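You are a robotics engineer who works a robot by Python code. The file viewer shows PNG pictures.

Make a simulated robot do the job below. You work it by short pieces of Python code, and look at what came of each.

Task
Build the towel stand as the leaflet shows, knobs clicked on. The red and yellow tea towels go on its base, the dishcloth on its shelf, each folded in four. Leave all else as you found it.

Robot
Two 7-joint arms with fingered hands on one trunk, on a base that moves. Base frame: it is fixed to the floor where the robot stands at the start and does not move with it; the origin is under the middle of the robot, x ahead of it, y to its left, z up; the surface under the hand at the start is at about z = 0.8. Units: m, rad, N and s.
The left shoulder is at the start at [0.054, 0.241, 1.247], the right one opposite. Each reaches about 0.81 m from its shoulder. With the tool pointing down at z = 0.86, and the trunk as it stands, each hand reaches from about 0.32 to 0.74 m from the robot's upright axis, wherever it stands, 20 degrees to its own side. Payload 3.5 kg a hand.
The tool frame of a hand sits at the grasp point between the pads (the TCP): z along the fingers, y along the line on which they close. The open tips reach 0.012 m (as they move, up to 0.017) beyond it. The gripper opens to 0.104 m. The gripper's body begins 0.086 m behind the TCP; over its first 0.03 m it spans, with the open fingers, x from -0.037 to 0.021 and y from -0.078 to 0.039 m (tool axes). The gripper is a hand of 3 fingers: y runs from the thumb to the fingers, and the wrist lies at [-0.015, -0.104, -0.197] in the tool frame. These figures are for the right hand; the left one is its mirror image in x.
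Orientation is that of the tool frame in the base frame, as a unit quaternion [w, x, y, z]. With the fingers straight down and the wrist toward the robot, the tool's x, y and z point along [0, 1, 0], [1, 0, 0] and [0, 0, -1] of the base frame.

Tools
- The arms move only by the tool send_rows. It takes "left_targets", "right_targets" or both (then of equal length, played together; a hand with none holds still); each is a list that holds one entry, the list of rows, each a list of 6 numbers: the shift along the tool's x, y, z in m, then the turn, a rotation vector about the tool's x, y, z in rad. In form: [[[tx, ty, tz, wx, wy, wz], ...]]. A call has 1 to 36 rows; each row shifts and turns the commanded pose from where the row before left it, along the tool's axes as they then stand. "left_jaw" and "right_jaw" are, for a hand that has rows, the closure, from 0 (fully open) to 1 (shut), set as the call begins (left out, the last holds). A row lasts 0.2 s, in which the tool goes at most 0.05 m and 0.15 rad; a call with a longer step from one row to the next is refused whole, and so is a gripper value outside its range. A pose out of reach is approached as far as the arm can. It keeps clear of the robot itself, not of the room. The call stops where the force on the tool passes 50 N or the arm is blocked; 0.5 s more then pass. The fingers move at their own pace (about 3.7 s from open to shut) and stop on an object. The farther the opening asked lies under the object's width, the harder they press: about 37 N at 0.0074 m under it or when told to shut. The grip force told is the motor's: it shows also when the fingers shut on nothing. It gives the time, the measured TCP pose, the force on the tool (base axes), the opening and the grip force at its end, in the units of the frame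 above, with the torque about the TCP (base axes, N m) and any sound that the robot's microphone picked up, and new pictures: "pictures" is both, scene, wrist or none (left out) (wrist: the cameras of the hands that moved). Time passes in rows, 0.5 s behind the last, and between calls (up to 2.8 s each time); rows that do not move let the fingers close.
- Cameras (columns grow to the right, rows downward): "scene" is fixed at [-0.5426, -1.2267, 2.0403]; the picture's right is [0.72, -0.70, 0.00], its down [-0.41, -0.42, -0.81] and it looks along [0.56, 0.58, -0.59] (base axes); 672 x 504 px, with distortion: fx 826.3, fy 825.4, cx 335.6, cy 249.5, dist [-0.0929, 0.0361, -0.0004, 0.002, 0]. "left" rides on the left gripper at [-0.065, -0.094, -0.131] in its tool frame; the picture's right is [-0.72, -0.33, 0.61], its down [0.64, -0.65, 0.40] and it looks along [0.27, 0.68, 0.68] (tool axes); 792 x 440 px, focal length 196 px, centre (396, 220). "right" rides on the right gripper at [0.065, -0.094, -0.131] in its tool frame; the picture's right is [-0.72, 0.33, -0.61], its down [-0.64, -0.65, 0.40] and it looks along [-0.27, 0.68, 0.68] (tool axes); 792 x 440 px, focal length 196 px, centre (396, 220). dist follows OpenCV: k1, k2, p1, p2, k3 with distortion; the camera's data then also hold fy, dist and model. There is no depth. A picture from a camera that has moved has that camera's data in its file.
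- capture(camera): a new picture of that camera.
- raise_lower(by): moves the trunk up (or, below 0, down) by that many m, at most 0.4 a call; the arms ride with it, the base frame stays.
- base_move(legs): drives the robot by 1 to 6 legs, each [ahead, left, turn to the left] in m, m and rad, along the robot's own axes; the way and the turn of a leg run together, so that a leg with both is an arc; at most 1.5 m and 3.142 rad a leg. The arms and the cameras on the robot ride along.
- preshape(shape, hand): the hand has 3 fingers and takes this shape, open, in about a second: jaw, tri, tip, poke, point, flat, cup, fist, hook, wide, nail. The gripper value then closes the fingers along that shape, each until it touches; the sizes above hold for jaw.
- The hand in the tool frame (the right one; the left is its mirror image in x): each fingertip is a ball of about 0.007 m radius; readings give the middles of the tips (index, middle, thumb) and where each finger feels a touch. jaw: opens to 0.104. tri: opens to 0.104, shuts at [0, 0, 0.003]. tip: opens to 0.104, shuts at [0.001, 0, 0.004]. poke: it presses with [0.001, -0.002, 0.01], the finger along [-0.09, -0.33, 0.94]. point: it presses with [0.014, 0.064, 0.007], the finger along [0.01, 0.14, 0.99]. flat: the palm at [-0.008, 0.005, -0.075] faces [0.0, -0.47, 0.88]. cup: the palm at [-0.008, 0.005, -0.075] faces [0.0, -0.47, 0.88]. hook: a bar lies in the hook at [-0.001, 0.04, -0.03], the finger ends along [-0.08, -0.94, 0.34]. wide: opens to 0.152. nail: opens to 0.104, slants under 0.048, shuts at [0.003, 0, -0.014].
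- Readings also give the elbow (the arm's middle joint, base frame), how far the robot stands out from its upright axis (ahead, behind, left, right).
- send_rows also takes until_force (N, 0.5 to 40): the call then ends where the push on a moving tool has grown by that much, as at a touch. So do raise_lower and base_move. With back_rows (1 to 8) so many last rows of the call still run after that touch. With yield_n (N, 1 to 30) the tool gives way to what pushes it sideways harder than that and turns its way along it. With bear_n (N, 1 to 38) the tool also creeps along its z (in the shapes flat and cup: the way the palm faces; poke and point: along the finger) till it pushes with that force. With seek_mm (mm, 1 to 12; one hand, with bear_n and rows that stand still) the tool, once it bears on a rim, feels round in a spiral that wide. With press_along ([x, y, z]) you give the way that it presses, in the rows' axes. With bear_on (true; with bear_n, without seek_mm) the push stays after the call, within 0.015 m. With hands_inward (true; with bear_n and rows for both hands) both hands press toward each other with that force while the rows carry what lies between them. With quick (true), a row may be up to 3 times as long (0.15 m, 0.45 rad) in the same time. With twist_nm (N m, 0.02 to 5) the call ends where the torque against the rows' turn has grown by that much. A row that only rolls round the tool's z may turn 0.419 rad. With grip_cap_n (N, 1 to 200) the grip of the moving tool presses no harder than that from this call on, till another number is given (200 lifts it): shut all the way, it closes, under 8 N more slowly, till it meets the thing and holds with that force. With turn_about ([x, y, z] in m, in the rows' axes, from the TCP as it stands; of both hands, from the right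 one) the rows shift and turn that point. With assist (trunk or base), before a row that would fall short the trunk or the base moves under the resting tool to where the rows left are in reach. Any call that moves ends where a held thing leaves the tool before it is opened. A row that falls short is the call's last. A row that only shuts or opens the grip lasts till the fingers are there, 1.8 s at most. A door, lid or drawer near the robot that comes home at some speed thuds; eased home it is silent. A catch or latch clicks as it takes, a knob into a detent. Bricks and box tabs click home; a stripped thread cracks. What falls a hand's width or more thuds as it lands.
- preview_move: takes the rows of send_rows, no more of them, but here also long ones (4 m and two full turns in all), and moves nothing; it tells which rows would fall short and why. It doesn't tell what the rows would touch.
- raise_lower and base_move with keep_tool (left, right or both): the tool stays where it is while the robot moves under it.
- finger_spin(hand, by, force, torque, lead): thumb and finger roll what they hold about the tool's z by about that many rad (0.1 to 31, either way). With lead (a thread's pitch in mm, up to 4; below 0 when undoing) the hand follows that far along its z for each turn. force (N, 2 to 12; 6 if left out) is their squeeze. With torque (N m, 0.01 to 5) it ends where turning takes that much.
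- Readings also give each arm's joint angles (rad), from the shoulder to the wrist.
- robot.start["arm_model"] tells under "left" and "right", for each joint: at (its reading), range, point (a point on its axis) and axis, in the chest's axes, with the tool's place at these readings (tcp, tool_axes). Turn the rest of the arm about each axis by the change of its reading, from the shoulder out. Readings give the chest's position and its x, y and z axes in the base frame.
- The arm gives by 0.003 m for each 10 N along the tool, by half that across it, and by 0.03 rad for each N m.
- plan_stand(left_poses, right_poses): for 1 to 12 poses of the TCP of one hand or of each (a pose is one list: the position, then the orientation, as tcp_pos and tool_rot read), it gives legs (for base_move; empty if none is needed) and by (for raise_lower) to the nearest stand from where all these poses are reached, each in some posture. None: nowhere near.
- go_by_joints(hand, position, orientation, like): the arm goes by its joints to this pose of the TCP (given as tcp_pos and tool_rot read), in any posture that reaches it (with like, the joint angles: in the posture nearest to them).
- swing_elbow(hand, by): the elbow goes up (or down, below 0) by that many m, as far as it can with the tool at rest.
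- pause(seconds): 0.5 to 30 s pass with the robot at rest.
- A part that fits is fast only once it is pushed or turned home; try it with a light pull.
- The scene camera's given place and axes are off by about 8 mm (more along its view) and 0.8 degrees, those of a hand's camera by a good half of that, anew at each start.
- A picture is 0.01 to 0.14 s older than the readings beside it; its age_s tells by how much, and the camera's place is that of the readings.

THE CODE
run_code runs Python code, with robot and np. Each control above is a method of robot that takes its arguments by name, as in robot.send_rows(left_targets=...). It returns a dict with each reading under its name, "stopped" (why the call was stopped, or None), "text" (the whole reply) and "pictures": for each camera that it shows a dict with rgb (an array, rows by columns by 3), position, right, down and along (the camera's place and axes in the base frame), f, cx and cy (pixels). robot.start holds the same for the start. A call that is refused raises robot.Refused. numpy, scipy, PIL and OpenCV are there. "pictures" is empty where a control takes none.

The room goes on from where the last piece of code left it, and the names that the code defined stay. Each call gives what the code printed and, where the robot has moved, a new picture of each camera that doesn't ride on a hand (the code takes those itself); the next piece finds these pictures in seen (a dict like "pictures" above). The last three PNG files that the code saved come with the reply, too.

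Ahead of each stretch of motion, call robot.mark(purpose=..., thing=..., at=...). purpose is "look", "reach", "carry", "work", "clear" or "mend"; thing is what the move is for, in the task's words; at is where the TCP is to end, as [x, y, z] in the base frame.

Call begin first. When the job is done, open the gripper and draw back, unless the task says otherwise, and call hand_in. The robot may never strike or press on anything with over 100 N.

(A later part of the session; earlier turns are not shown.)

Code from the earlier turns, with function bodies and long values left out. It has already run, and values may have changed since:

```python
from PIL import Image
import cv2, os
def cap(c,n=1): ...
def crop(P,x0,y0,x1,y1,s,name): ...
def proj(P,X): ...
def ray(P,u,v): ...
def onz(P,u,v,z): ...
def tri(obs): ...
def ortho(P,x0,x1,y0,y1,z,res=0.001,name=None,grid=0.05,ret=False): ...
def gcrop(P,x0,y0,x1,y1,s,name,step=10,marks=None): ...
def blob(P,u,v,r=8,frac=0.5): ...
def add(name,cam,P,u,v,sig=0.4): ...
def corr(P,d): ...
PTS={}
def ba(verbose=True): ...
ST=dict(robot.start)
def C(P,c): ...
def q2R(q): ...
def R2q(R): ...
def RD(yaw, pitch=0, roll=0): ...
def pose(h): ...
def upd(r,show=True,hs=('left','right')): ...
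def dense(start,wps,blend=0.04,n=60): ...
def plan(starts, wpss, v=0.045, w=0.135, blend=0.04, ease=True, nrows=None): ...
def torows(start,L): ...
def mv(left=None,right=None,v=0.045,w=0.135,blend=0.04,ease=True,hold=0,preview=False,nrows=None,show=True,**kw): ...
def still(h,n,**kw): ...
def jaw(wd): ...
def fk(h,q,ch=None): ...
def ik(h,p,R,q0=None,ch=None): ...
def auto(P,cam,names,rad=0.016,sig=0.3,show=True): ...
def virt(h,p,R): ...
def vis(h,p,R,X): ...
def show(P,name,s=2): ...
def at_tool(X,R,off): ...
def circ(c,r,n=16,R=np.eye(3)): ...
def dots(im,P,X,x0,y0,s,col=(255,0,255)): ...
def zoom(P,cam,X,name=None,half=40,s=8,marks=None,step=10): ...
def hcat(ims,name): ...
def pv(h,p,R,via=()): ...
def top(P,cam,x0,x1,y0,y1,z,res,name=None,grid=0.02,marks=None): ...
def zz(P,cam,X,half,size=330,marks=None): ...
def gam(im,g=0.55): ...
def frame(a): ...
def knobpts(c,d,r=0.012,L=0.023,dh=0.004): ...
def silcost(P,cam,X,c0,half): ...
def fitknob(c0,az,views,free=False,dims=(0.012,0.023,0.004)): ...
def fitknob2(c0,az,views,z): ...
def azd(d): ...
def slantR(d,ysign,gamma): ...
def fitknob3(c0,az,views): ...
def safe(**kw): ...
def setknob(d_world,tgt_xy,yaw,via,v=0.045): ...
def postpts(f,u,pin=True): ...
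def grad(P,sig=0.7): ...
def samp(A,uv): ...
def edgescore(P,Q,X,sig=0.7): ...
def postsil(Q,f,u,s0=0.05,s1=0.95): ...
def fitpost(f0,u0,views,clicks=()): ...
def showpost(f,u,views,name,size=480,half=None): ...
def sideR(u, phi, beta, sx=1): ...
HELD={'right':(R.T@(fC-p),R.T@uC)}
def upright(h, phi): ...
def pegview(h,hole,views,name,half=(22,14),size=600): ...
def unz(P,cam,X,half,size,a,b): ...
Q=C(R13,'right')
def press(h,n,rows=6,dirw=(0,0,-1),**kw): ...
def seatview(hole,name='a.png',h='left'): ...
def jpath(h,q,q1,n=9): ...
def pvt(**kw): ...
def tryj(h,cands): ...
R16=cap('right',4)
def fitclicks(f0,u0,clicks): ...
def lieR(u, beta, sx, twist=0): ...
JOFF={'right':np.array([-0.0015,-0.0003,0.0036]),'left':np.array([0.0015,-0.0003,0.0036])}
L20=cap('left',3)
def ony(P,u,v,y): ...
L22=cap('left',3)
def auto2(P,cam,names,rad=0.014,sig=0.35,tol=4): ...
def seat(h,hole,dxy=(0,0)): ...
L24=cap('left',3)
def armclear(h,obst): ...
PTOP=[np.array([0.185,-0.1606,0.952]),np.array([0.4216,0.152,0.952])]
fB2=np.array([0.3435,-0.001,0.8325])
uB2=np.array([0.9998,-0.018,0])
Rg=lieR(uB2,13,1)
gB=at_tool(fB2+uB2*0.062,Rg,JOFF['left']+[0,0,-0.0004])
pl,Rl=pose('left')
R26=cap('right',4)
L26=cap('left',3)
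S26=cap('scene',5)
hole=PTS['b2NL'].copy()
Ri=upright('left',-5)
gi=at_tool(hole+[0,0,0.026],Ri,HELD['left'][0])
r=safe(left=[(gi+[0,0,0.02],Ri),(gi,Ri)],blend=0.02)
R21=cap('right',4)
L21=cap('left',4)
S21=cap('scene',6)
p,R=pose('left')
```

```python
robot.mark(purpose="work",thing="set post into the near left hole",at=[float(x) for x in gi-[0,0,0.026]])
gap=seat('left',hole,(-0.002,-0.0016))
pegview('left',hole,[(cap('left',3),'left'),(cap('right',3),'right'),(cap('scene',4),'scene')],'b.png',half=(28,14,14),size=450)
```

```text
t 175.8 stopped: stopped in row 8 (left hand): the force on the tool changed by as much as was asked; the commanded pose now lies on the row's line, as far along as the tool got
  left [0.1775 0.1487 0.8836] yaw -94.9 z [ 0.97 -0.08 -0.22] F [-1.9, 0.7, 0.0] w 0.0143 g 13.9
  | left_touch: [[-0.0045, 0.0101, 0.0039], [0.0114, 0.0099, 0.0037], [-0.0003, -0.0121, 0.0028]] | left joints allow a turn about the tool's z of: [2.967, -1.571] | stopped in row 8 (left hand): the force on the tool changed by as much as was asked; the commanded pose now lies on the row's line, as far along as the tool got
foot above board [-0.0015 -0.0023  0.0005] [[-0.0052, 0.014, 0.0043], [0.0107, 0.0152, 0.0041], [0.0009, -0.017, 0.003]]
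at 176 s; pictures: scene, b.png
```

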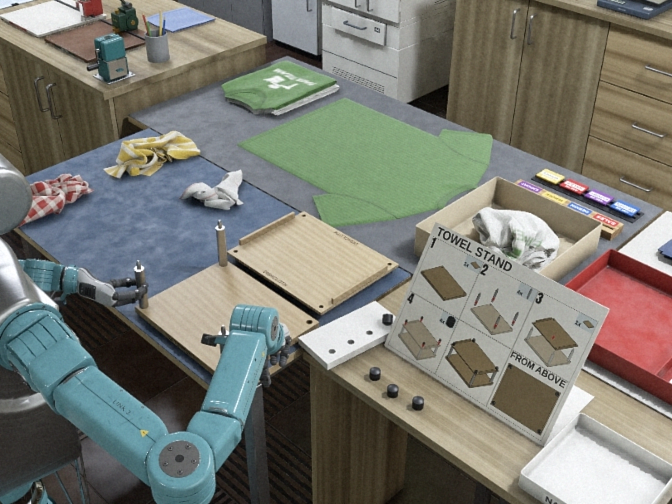

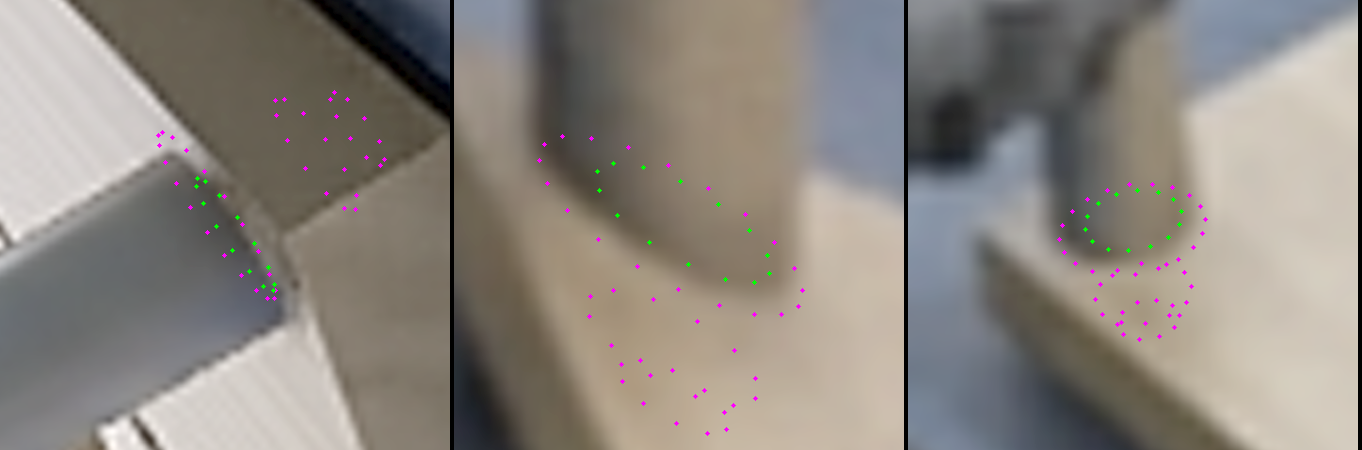

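```python
robot.mark(purpose="clear",thing="post in the near left hole",at=[0.05,0.26,1.0])
r=still('left',1,left_jaw=jaw(0.05))
p,R=pose('left')
r=safe(left=[(p-R[:,2]*0.055,R),((0.06,0.24,1.0),RD(-40,0,10))],blend=0.025)
print(ST['left_joint angles'])
S27=cap('scene',8); Q=C(S27,'scene')
gcrop(S27,500,395,672,504,7,'a.png')
ortho(Q,0.25,0.85,-1.1,-0.55,0.84,0.0007,'b.png',0.05);
```

```text
t 178.1 stopped: None
  left [0.177  0.1493 0.8823] yaw -94.9 z [ 0.97 -0.08 -0.22] F [-1.9, 0.2, -1.1] w 0.0486 g 0.0
  | left_mean force: [-1.71, 0.43, -0.86] | right_mean force: [-0.16, 0.23, -0.09] | left joints allow a turn about the tool's z of: [2.967, -1.571]
Traceback (most recent call last):
  File "code82", line 5, in <module>
    r=safe(left=[(p-R[:,2]*0.055,R),((0.06,0.24,1.0),RD(-40,0,10))],blend=0.025)
  File "code28", line 16, in safe
    if 'every row is in reach' not in t: raise RuntimeError(t)
                                         ^^^^^^^^^^^^^^^^^^^^^
RuntimeError: left hand would fall short: row 4, 5, 6, 7, 8, 9, 10, 11, 12, 13, 14 (row 4: joint 4 at its end (1 is at the shoulder); short by 0.009 m and 0.087 rad; the last pose is in reach with the trunk moved by 0.15 m; with assist the robot looks for a place from which the rows are in reach)
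left fingertips at the last pose, as now bent (base frame): [[0.082, 0.215, 0.995], [0.093, 0.228, 0.998], [0.036, 0.262, 0.998]]
at 178 s; pictures: scene
```

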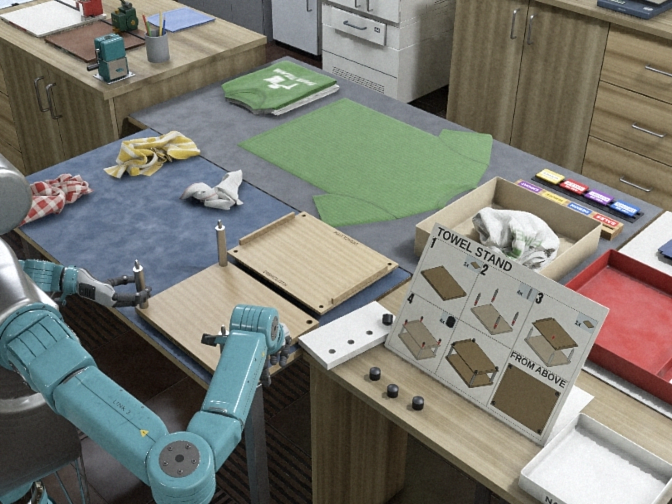

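```python
r=safe(left=[(p-R[:,2]*0.04+[0,0,0.01],RD(-95,0,70)),((0.12,0.17,0.97),RD(-75,0,35)),((0.13,0.28,1.02),RD(-30))],blend=0.015)
print(ST['left_joint angles'])
S27=cap('scene',8); Q=C(S27,'scene')
gcrop(S27,500,395,672,504,7,'a.png')
ortho(Q,0.25,0.85,-1.1,-0.55,0.84,0.0007,'b.png',0.05);
```

```text
Traceback (most recent call last):
  File "code83", line 2, in <module>
    r=safe(left=[(p-R[:,2]*0.04+[0,0,0.01],RD(-95,0,70)),((0.12,0.17,0.97),RD(-75,0,35)),((0.13,0.28,1.02),RD(-30))],blend=0.015)
  File "code28", line 16, in safe
    if 'every row is in reach' not in t: raise RuntimeError(t)
                                         ^^^^^^^^^^^^^^^^^^^^^
RuntimeError: left hand would fall short: row 3, 4, 5, 6, 7, 8, 9, 10, 11, 12, 14 (row 3: joint 4 at its end (1 is at the shoulder); short by 0.006 m and 0.035 rad; another posture of the arm reaches the last pose; with assist the robot looks for a place from which the rows are in reach)
left fingertips at the last pose, as now bent (base frame): [[0.155, 0.259, 1.016], [0.164, 0.273, 1.016], [0.102, 0.297, 1.017]]
at 178 s; pictures: scene
```

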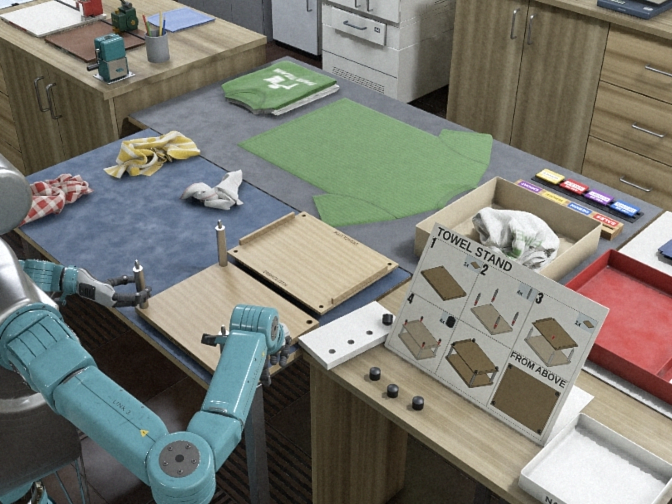

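```python
r=upd(robot.base_move(legs=[[-0.07,0,0],[0,-0.55,0]]))
S27=cap('scene',6); R27=cap('right',4); L27=cap('left',3)
show(R27,'a.png'); show(L27,'b.png',1.5); print(ST['robot x, y, heading'],ST['chest position'])
```

```text
t 182.0 stopped: None
  left [ 0.1058 -0.3988  0.8824] yaw -94.8 z [ 0.97 -0.08 -0.23] F [-1.5, -0.2, -1.5] w 0.0486 g 0.2
  right [ 0.0902 -0.889   0.9693] yaw 30.2 z [-0.01  0.   -1.  ] F [0.0, 0.6, 0.1] w 0.0407 g 0.0
[-0.3515, -0.5505, 0.0] [-0.2953, -0.5487, 1.1745]
at 182 s; pictures: scene, a.png, b.png
```

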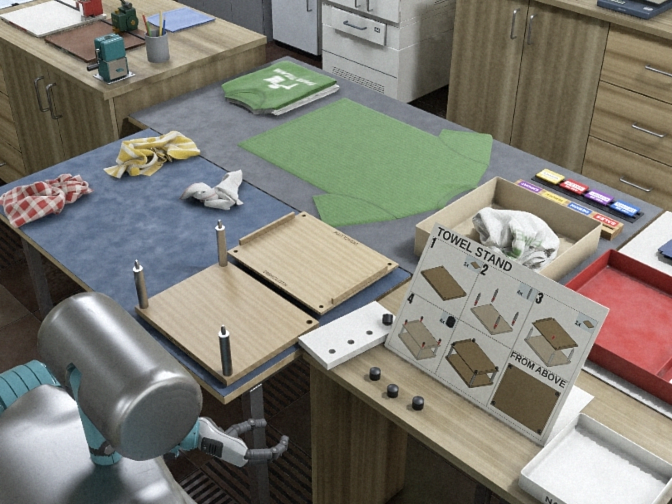

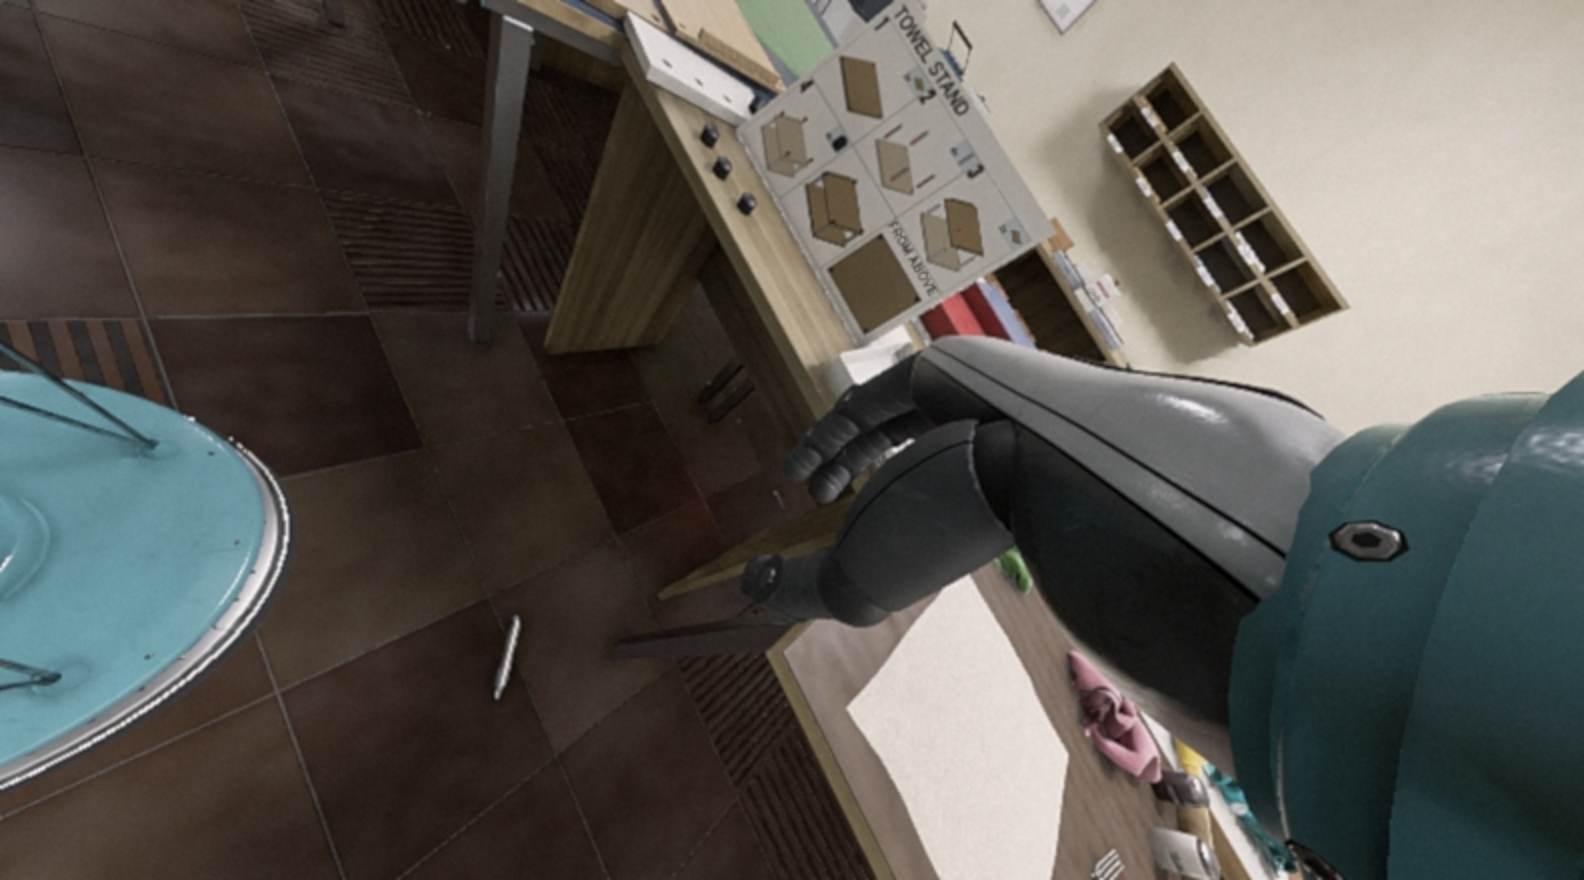

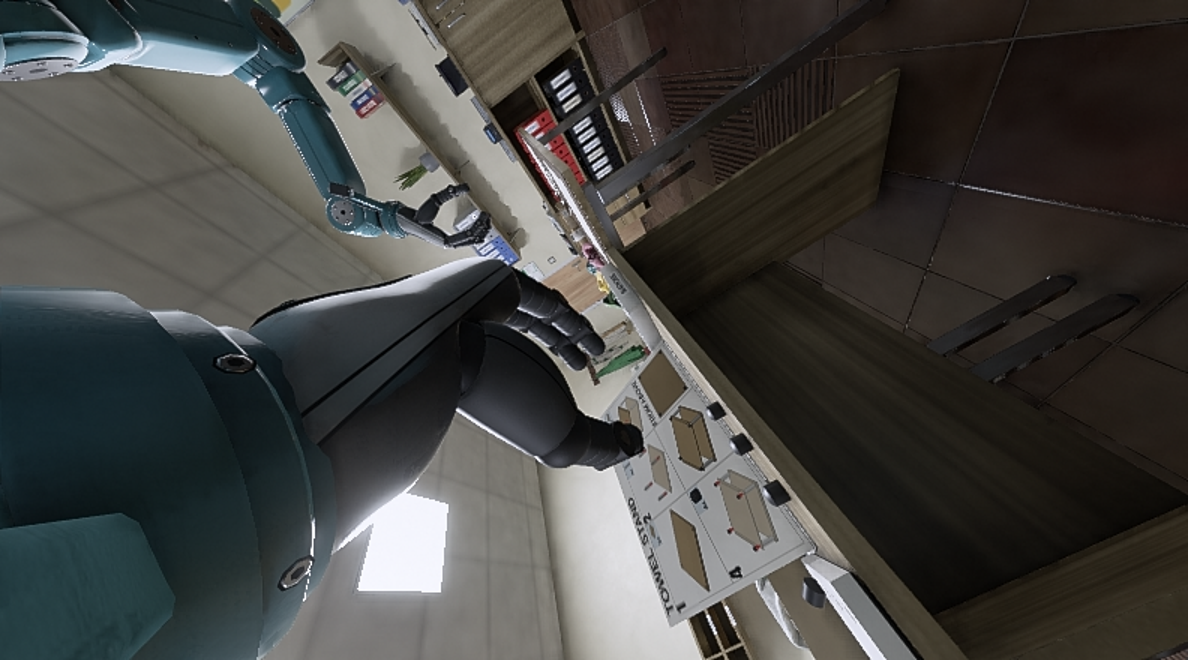

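```python
Q=C(R27,'right')
ortho(Q,-0.5,0.9,-1.7,0.0,0.005,0.0013,'a.png',0.1)
ortho(Q,0.0,1.3,-2.2,-0.6,0.8,0.0013,'b.png',0.1)
crop(R27,400,270,660,440,5,'c.png')
print(onz(Q,257.5,308,0.011),onz(Q,248.7,349,0.011))
```

```text
[ 0.10628676 -0.84783466  0.011     ] [ 0.03462996 -0.97723464  0.011     ]
at 182 s; pictures: a.png, b.png, c.png
```

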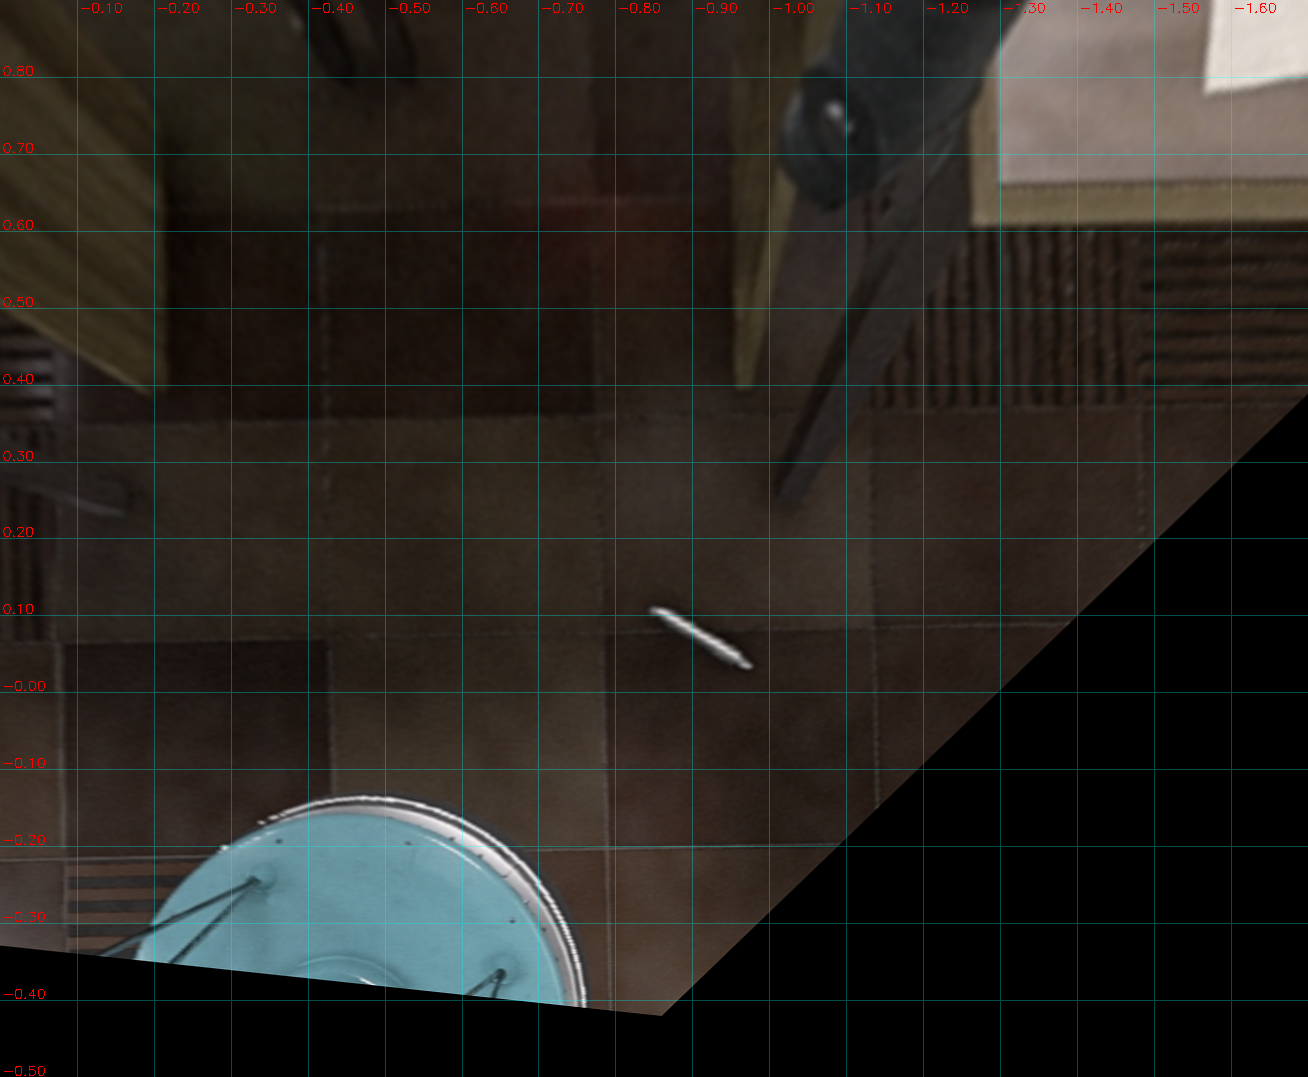

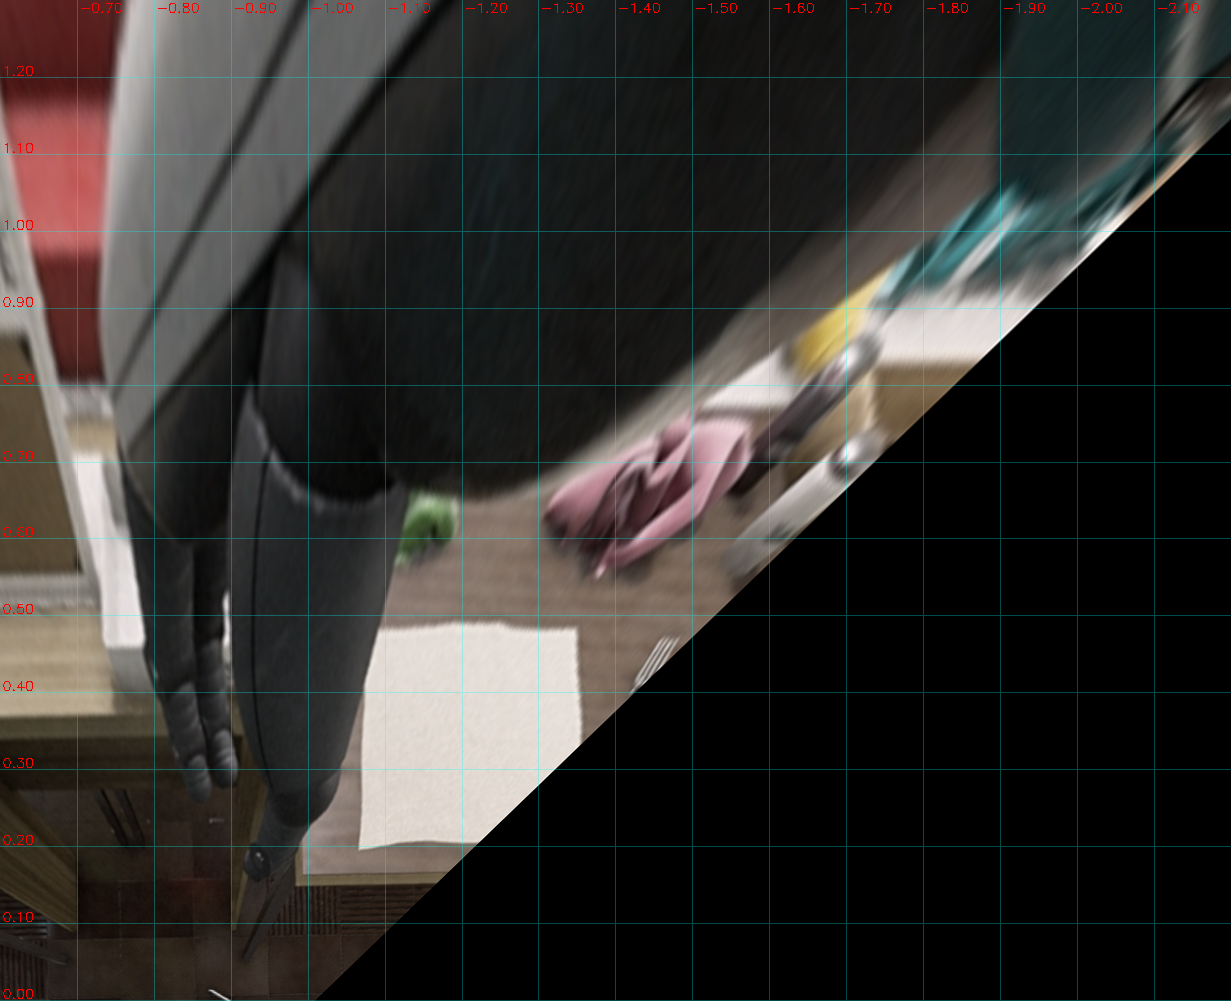

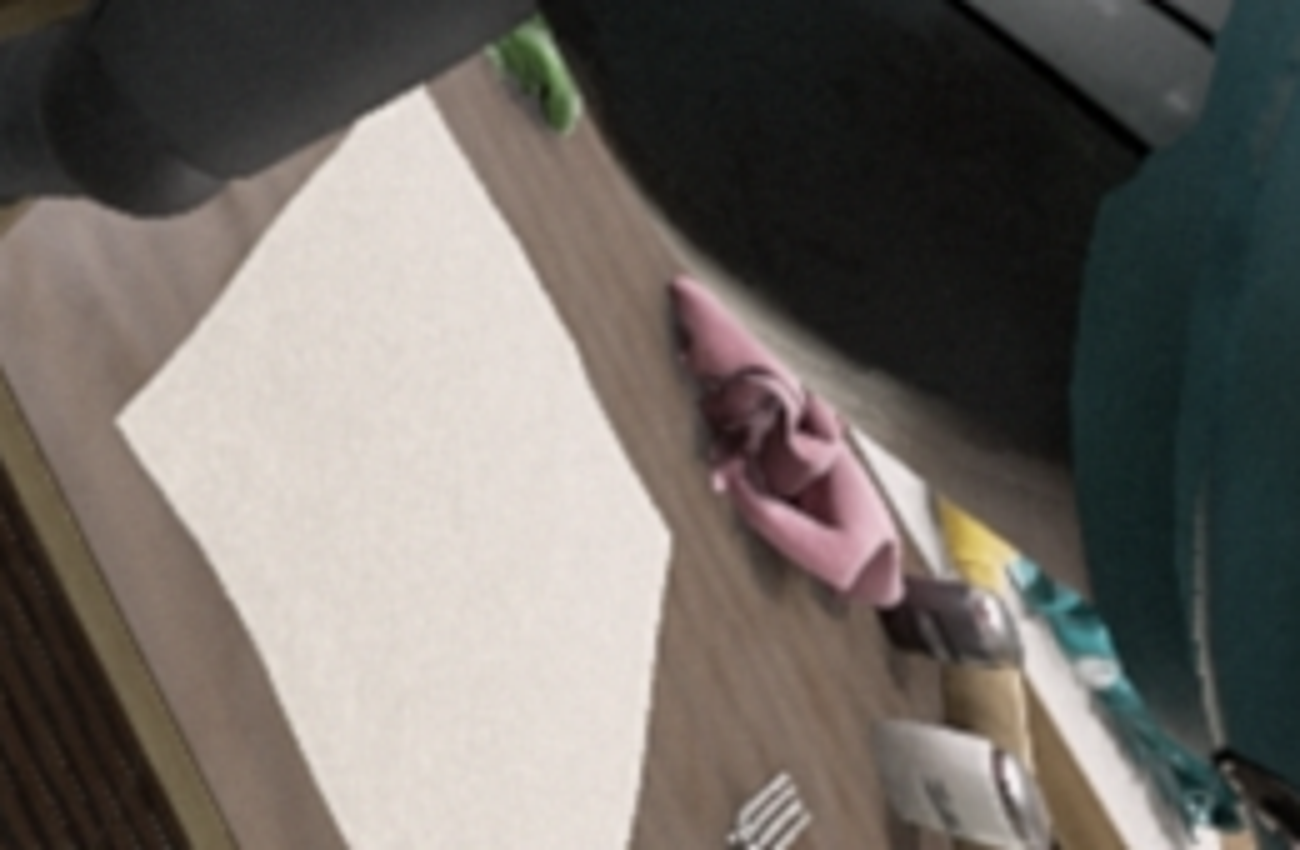

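```python
robot.mark(purpose="mend",thing="tool to lift the fallen post (white tray)",at=[0.25,-0.97,1.0])
r=safe(right=[((0.18,-0.93,0.99),RD(0)),((0.25,-0.97,1.0),RD(-30))],left=[((0.12,-0.36,0.94),RD(-65,0,35)),((0.10,-0.30,1.0),RD(-30))])
print(ST['left_joint angles'],ST['right_joint angles'])
R28=cap('right',5); L28=cap('left',3); S28=cap('scene',6)
show(R28,'a.png'); show(L28,'b.png',1.5); ortho(C(R28,'right'),0.1,0.9,-1.8,-0.6,0.82,0.001,'c.png',0.05);
```

```text
t 185.4 stopped: None
  left [ 0.1    -0.3003  1.0005] yaw -30.1 z [-0. -0. -1.] F [1.0, -0.1, -1.6] w 0.0486 g 0.0
  right [ 0.2503 -0.9708  0.9995] yaw -29.7 z [-0.  0. -1.] F [-0.5, 0.3, 0.1] w 0.0407 g 0.0
  | left joints allow a turn about the tool's z of: [3.491, -2.618] | right joints allow a turn about the tool's z of: [1.571, -1.745]
[0.808, 0.976, -0.342, 2.248, 1.183, -1.55, 0.332] [1.117, 0.834, -0.524, 1.567, 0.614, -1.649, 0.761]
at 185 s; pictures: scene, a.png, b.png, c.png
```

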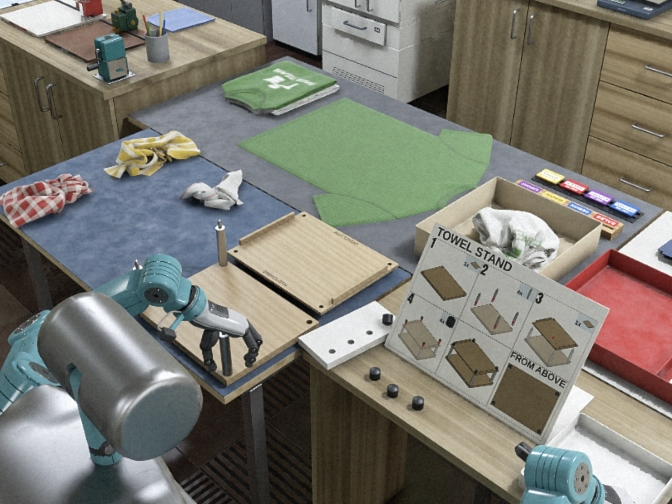

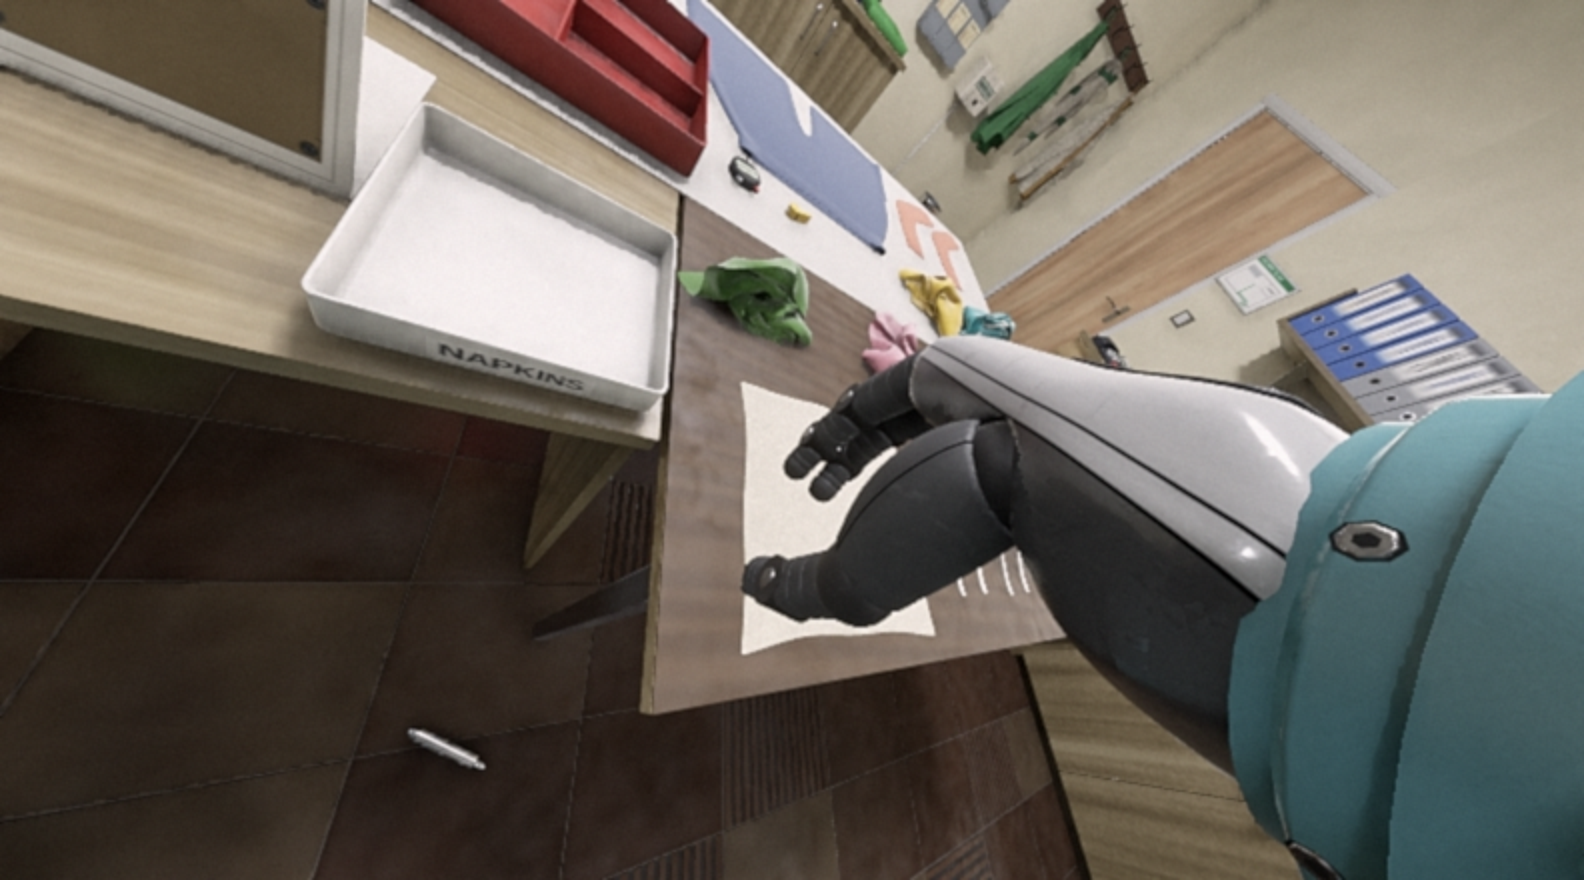

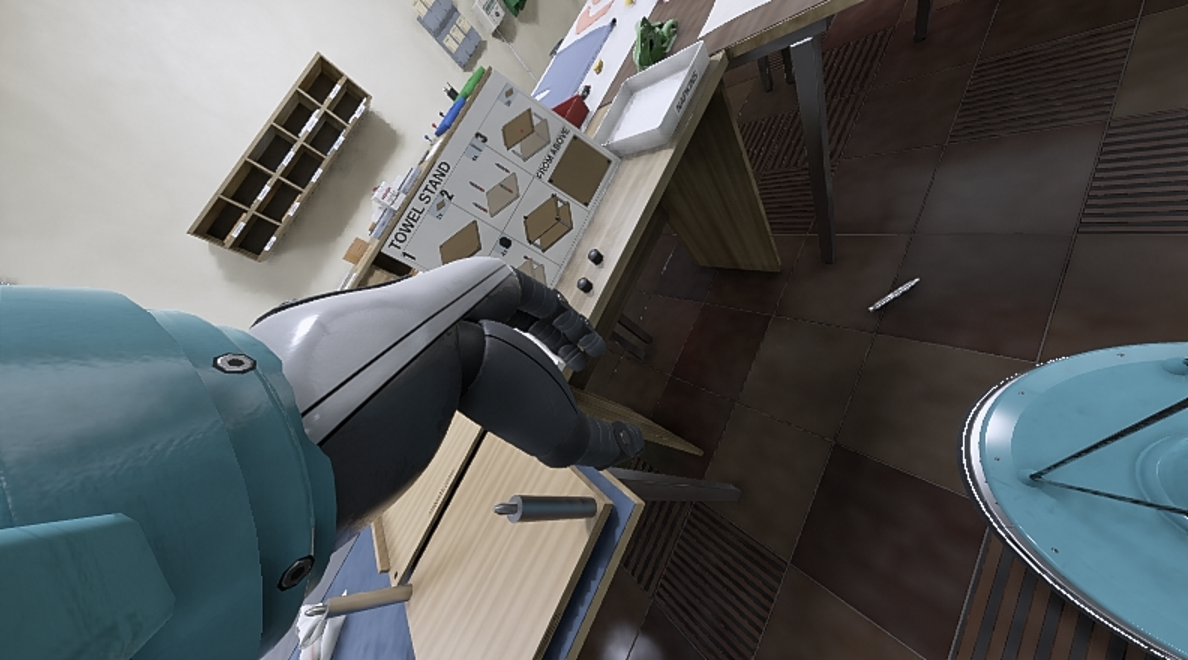

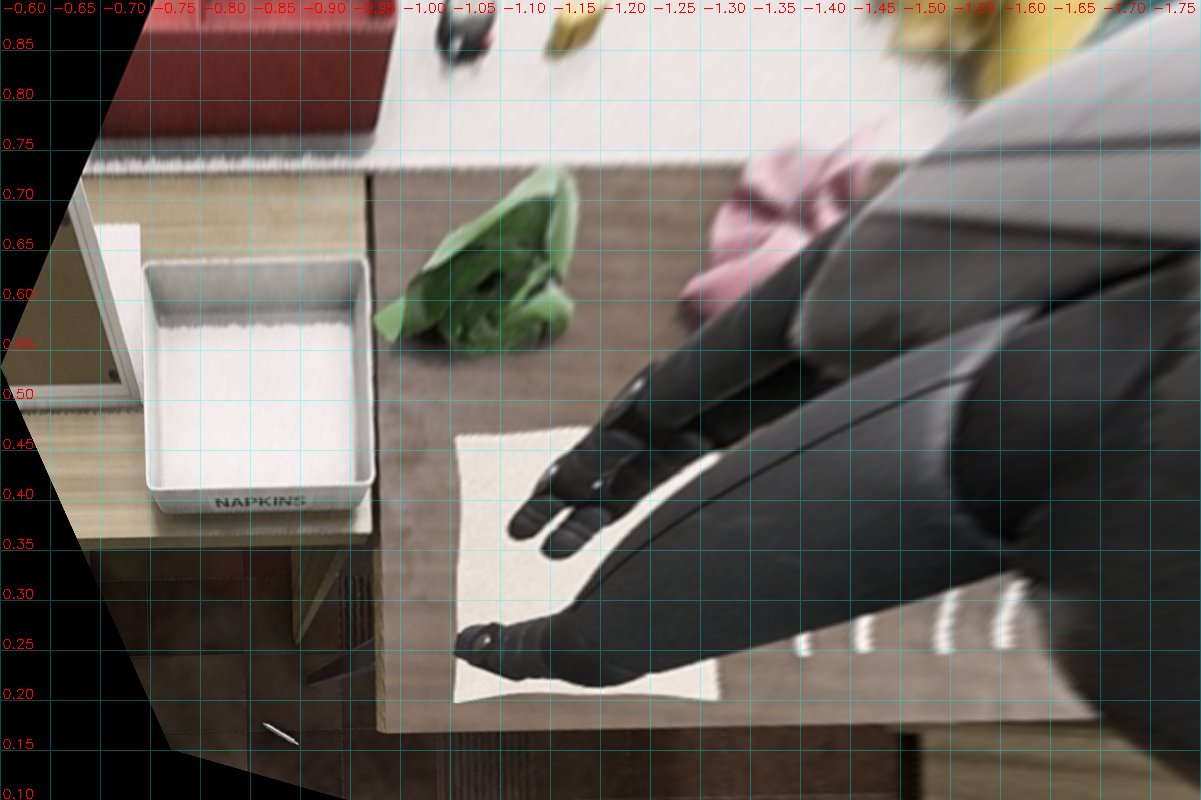

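```python
ims=[gam(zz(L22,'left',[0.5,0.16,0.815],50,640)[0],0.5),gam(zz(R16,'right',[0.47,-0.05,0.815],110,640)[0],0.5)]
hcat(ims,'a.png')
ims=[gam(zz(L24,'left',[0.48,0.12,0.815],90,640)[0],0.5),gam(zz(L20,'left',[0.47,-0.05,0.815],80,640)[0],0.5)]
hcat(ims,'b.png')
gcrop(S28,220,200,405,325,7,'c.png');
```

```text
at 185 s; pictures: a.png, b.png, c.png
```

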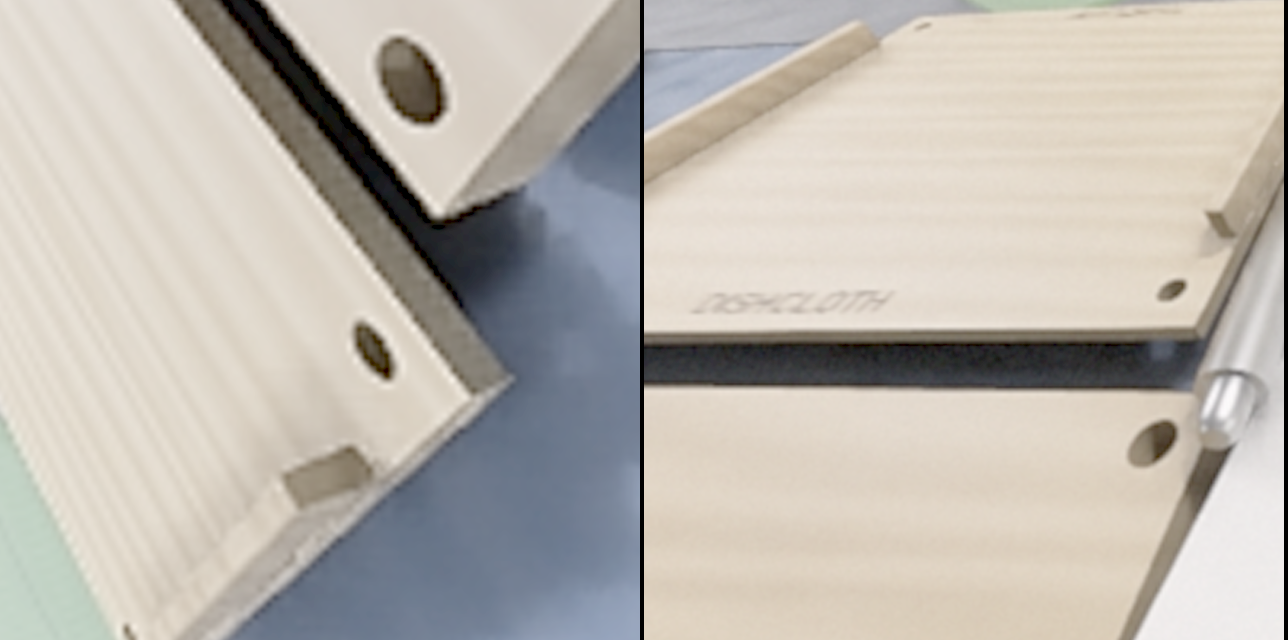

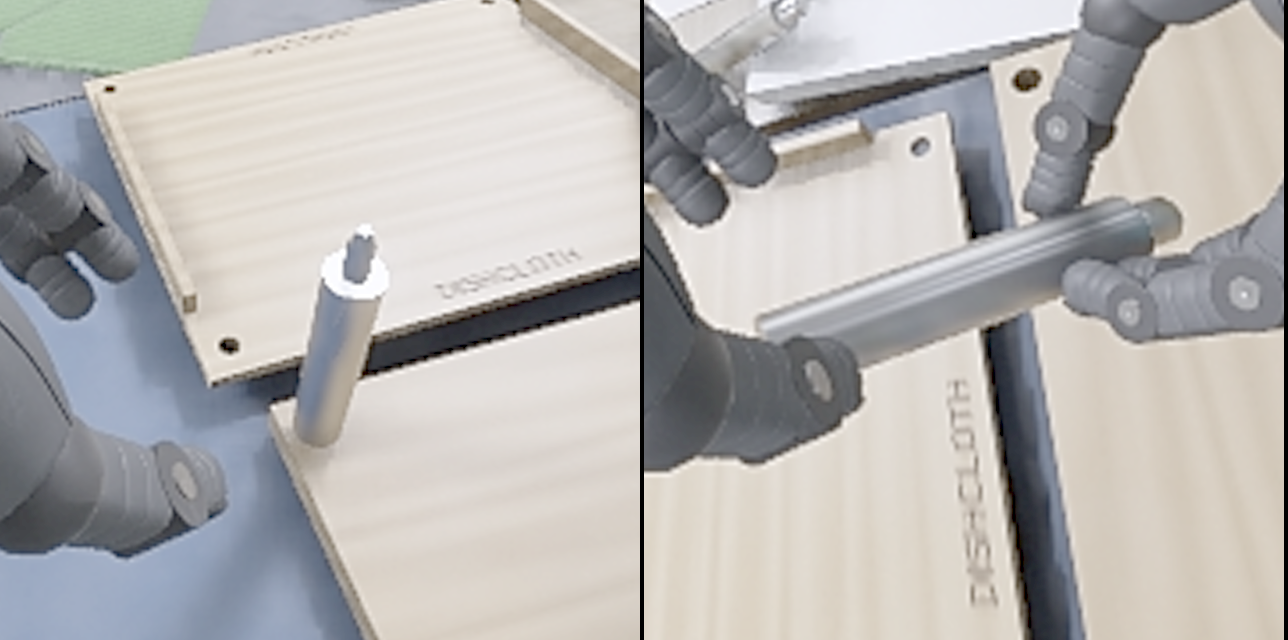

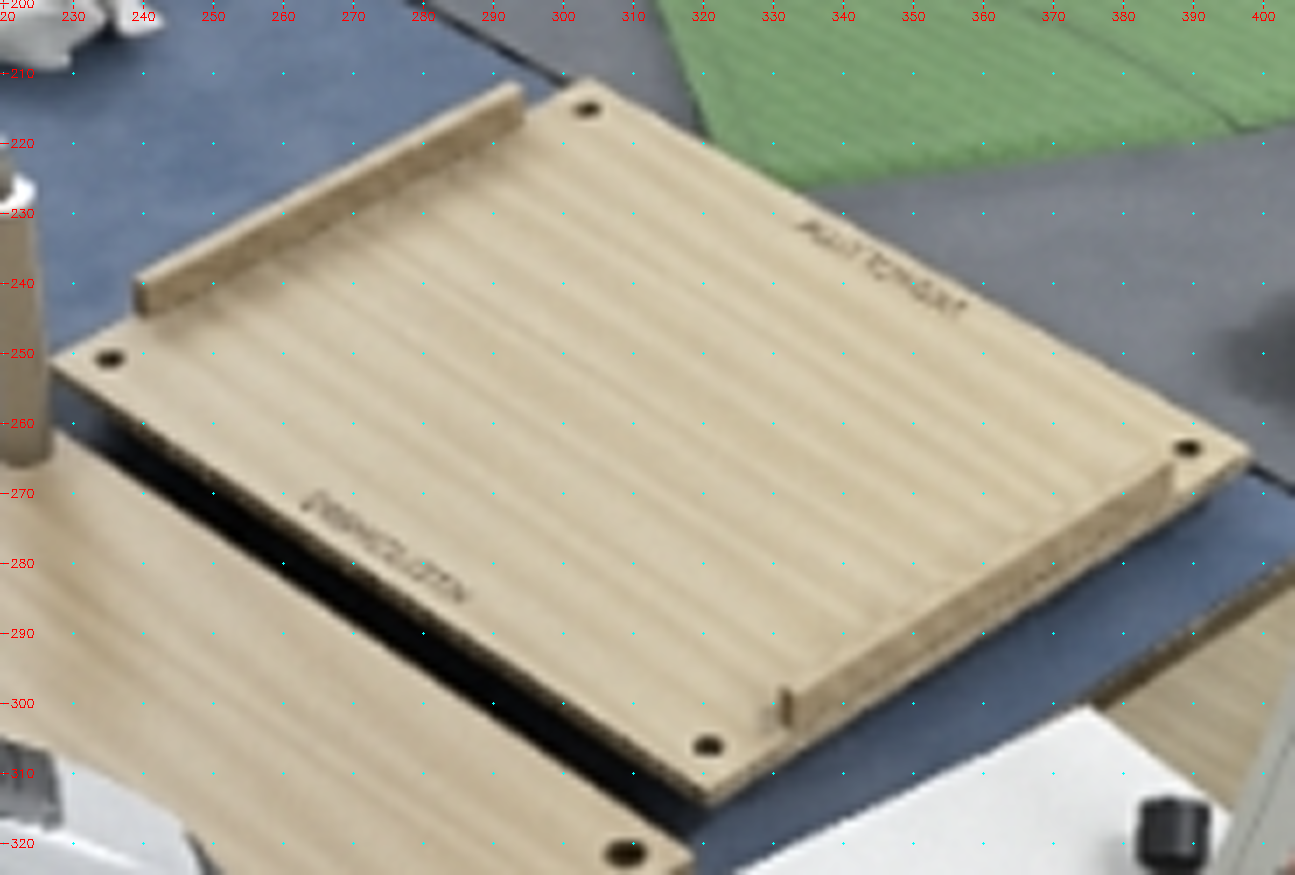

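```python
S29=cap('scene',16)
im=S29['rgb'][115:245,0:260]; im=cv2.resize(im,None,fx=6,fy=6,interpolation=cv2.INTER_LANCZOS4); Image.fromarray(im).save('a.png')
ortho(C(S29,'scene'),0.1,0.95,0.15,1.1,0.812,0.0008,'b.png',0.05);
```

```text
at 185 s; pictures: a.png, b.png
```

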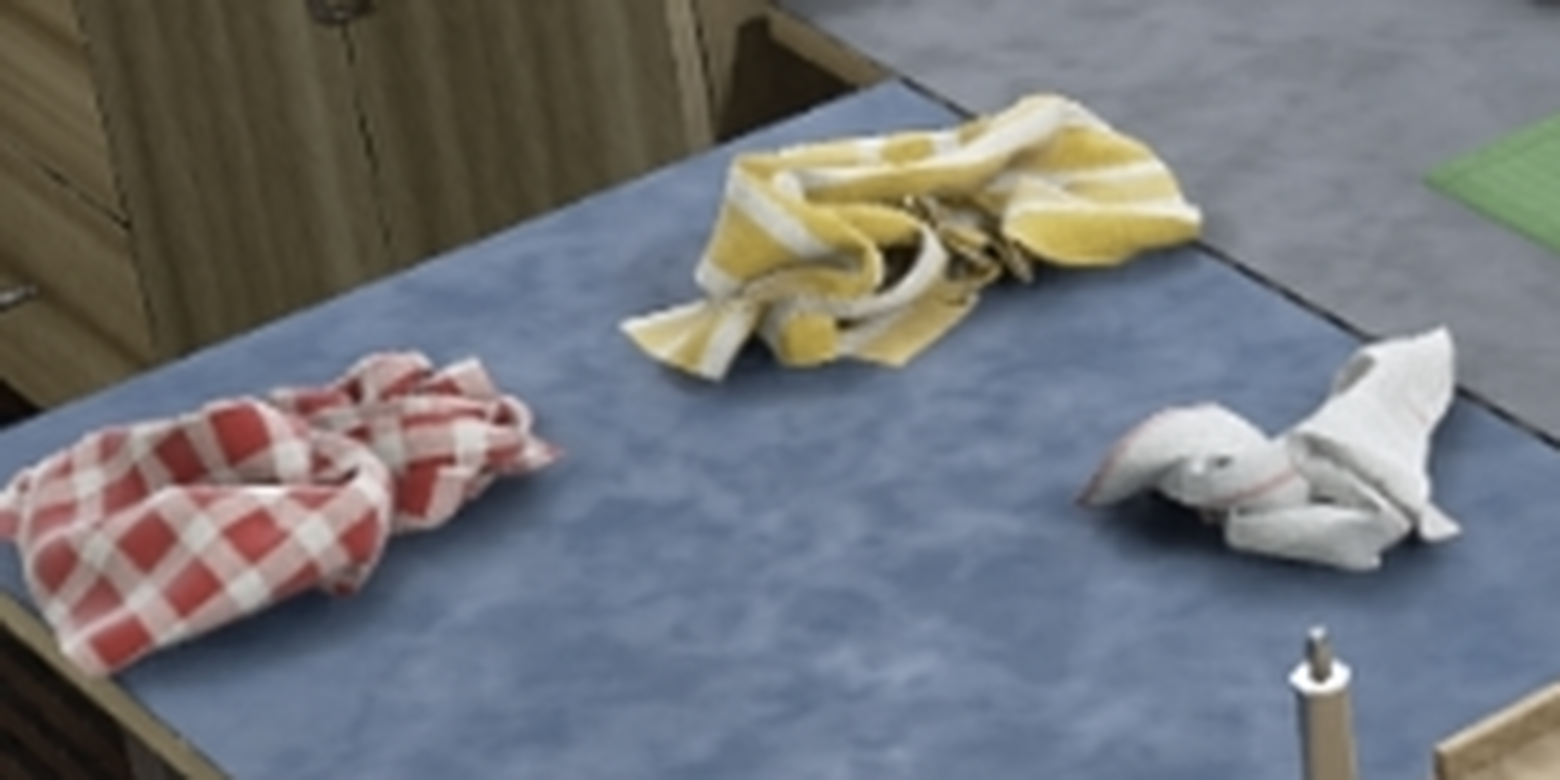

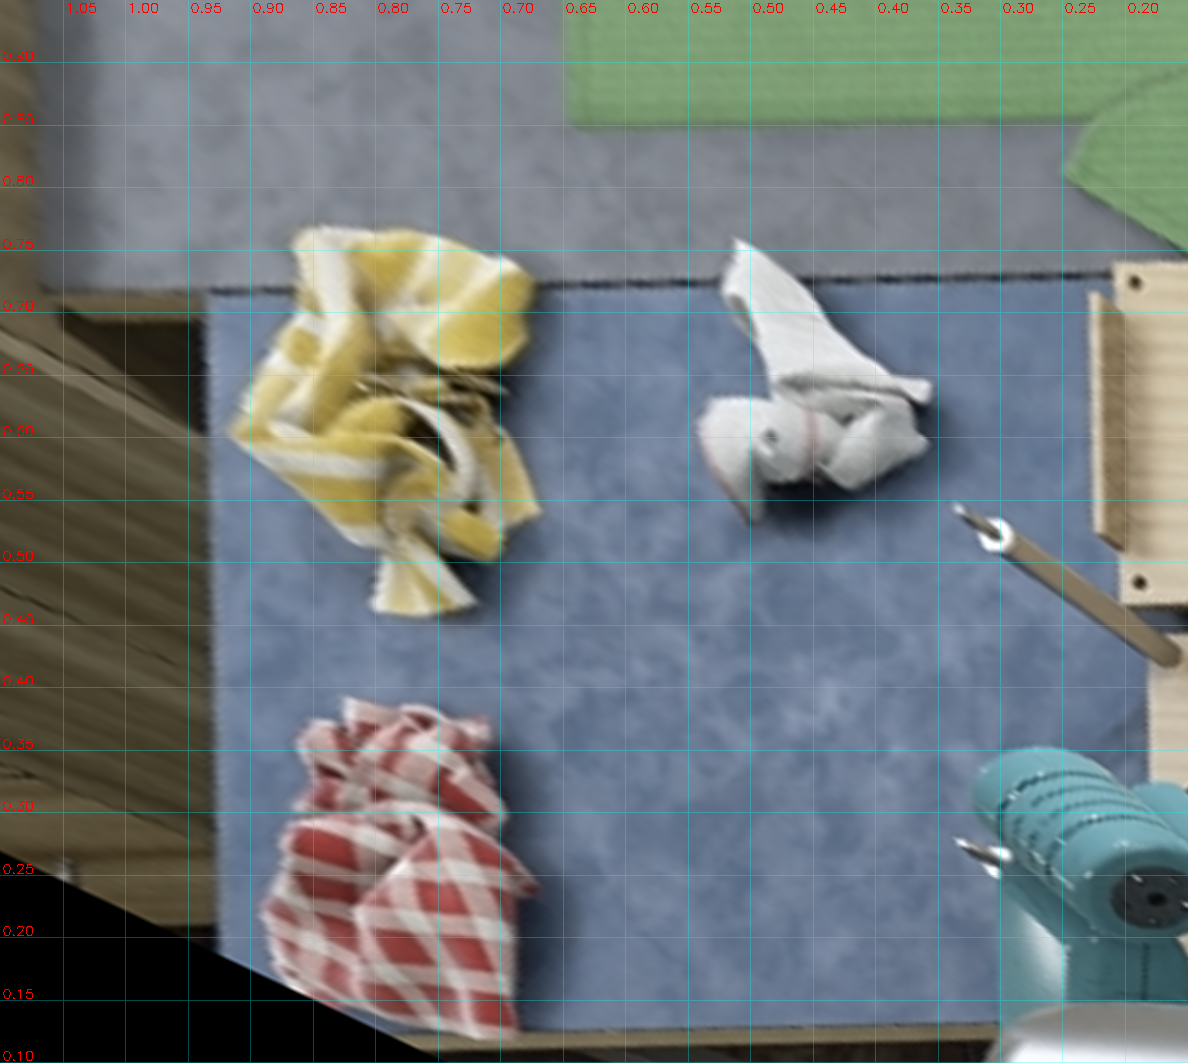

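```python
import inspect
S=cap('scene',8)
show(S,'s.png',2)
print(ST.keys())
```

```text
dict_keys(['stopped', 'text', 'time', 'left_tcp_pos', 'left_tool_rot', 'left_wrist_force', 'left_ft_torque', 'left_width', 'left_grip_force', 'left_shape', 'left_fingertips', 'left_joint angles', 'left_elbow', 'right_tcp_pos', 'right_tool_rot', 'right_wrist_force', 'right_ft_torque', 'right_width', 'right_grip_force', 'right_shape', 'right_fingertips', 'right_joint angles', 'right_elbow', 'trunk travel left (down, up)', 'robot x, y, heading', 'stands out', 'chest position', 'chest axes', 'pictures', 'arm_model', "left joints allow a turn about the tool's z of", "right joints allow a turn about the tool's z of", 'left_mean force', 'right_mean force', 'right_touch', 'heard', 'right hand out of reach, approached as far as the arm can', 'stopped in row 4 (right hand)', 'stopped in row 3 (right hand)', 'stopped in row 5 (right hand)', 'left_touch', 'stopped in row 1 (left hand)', 'stopped in row 8 (left hand)'])
at 185 s; pictures: s.png
```

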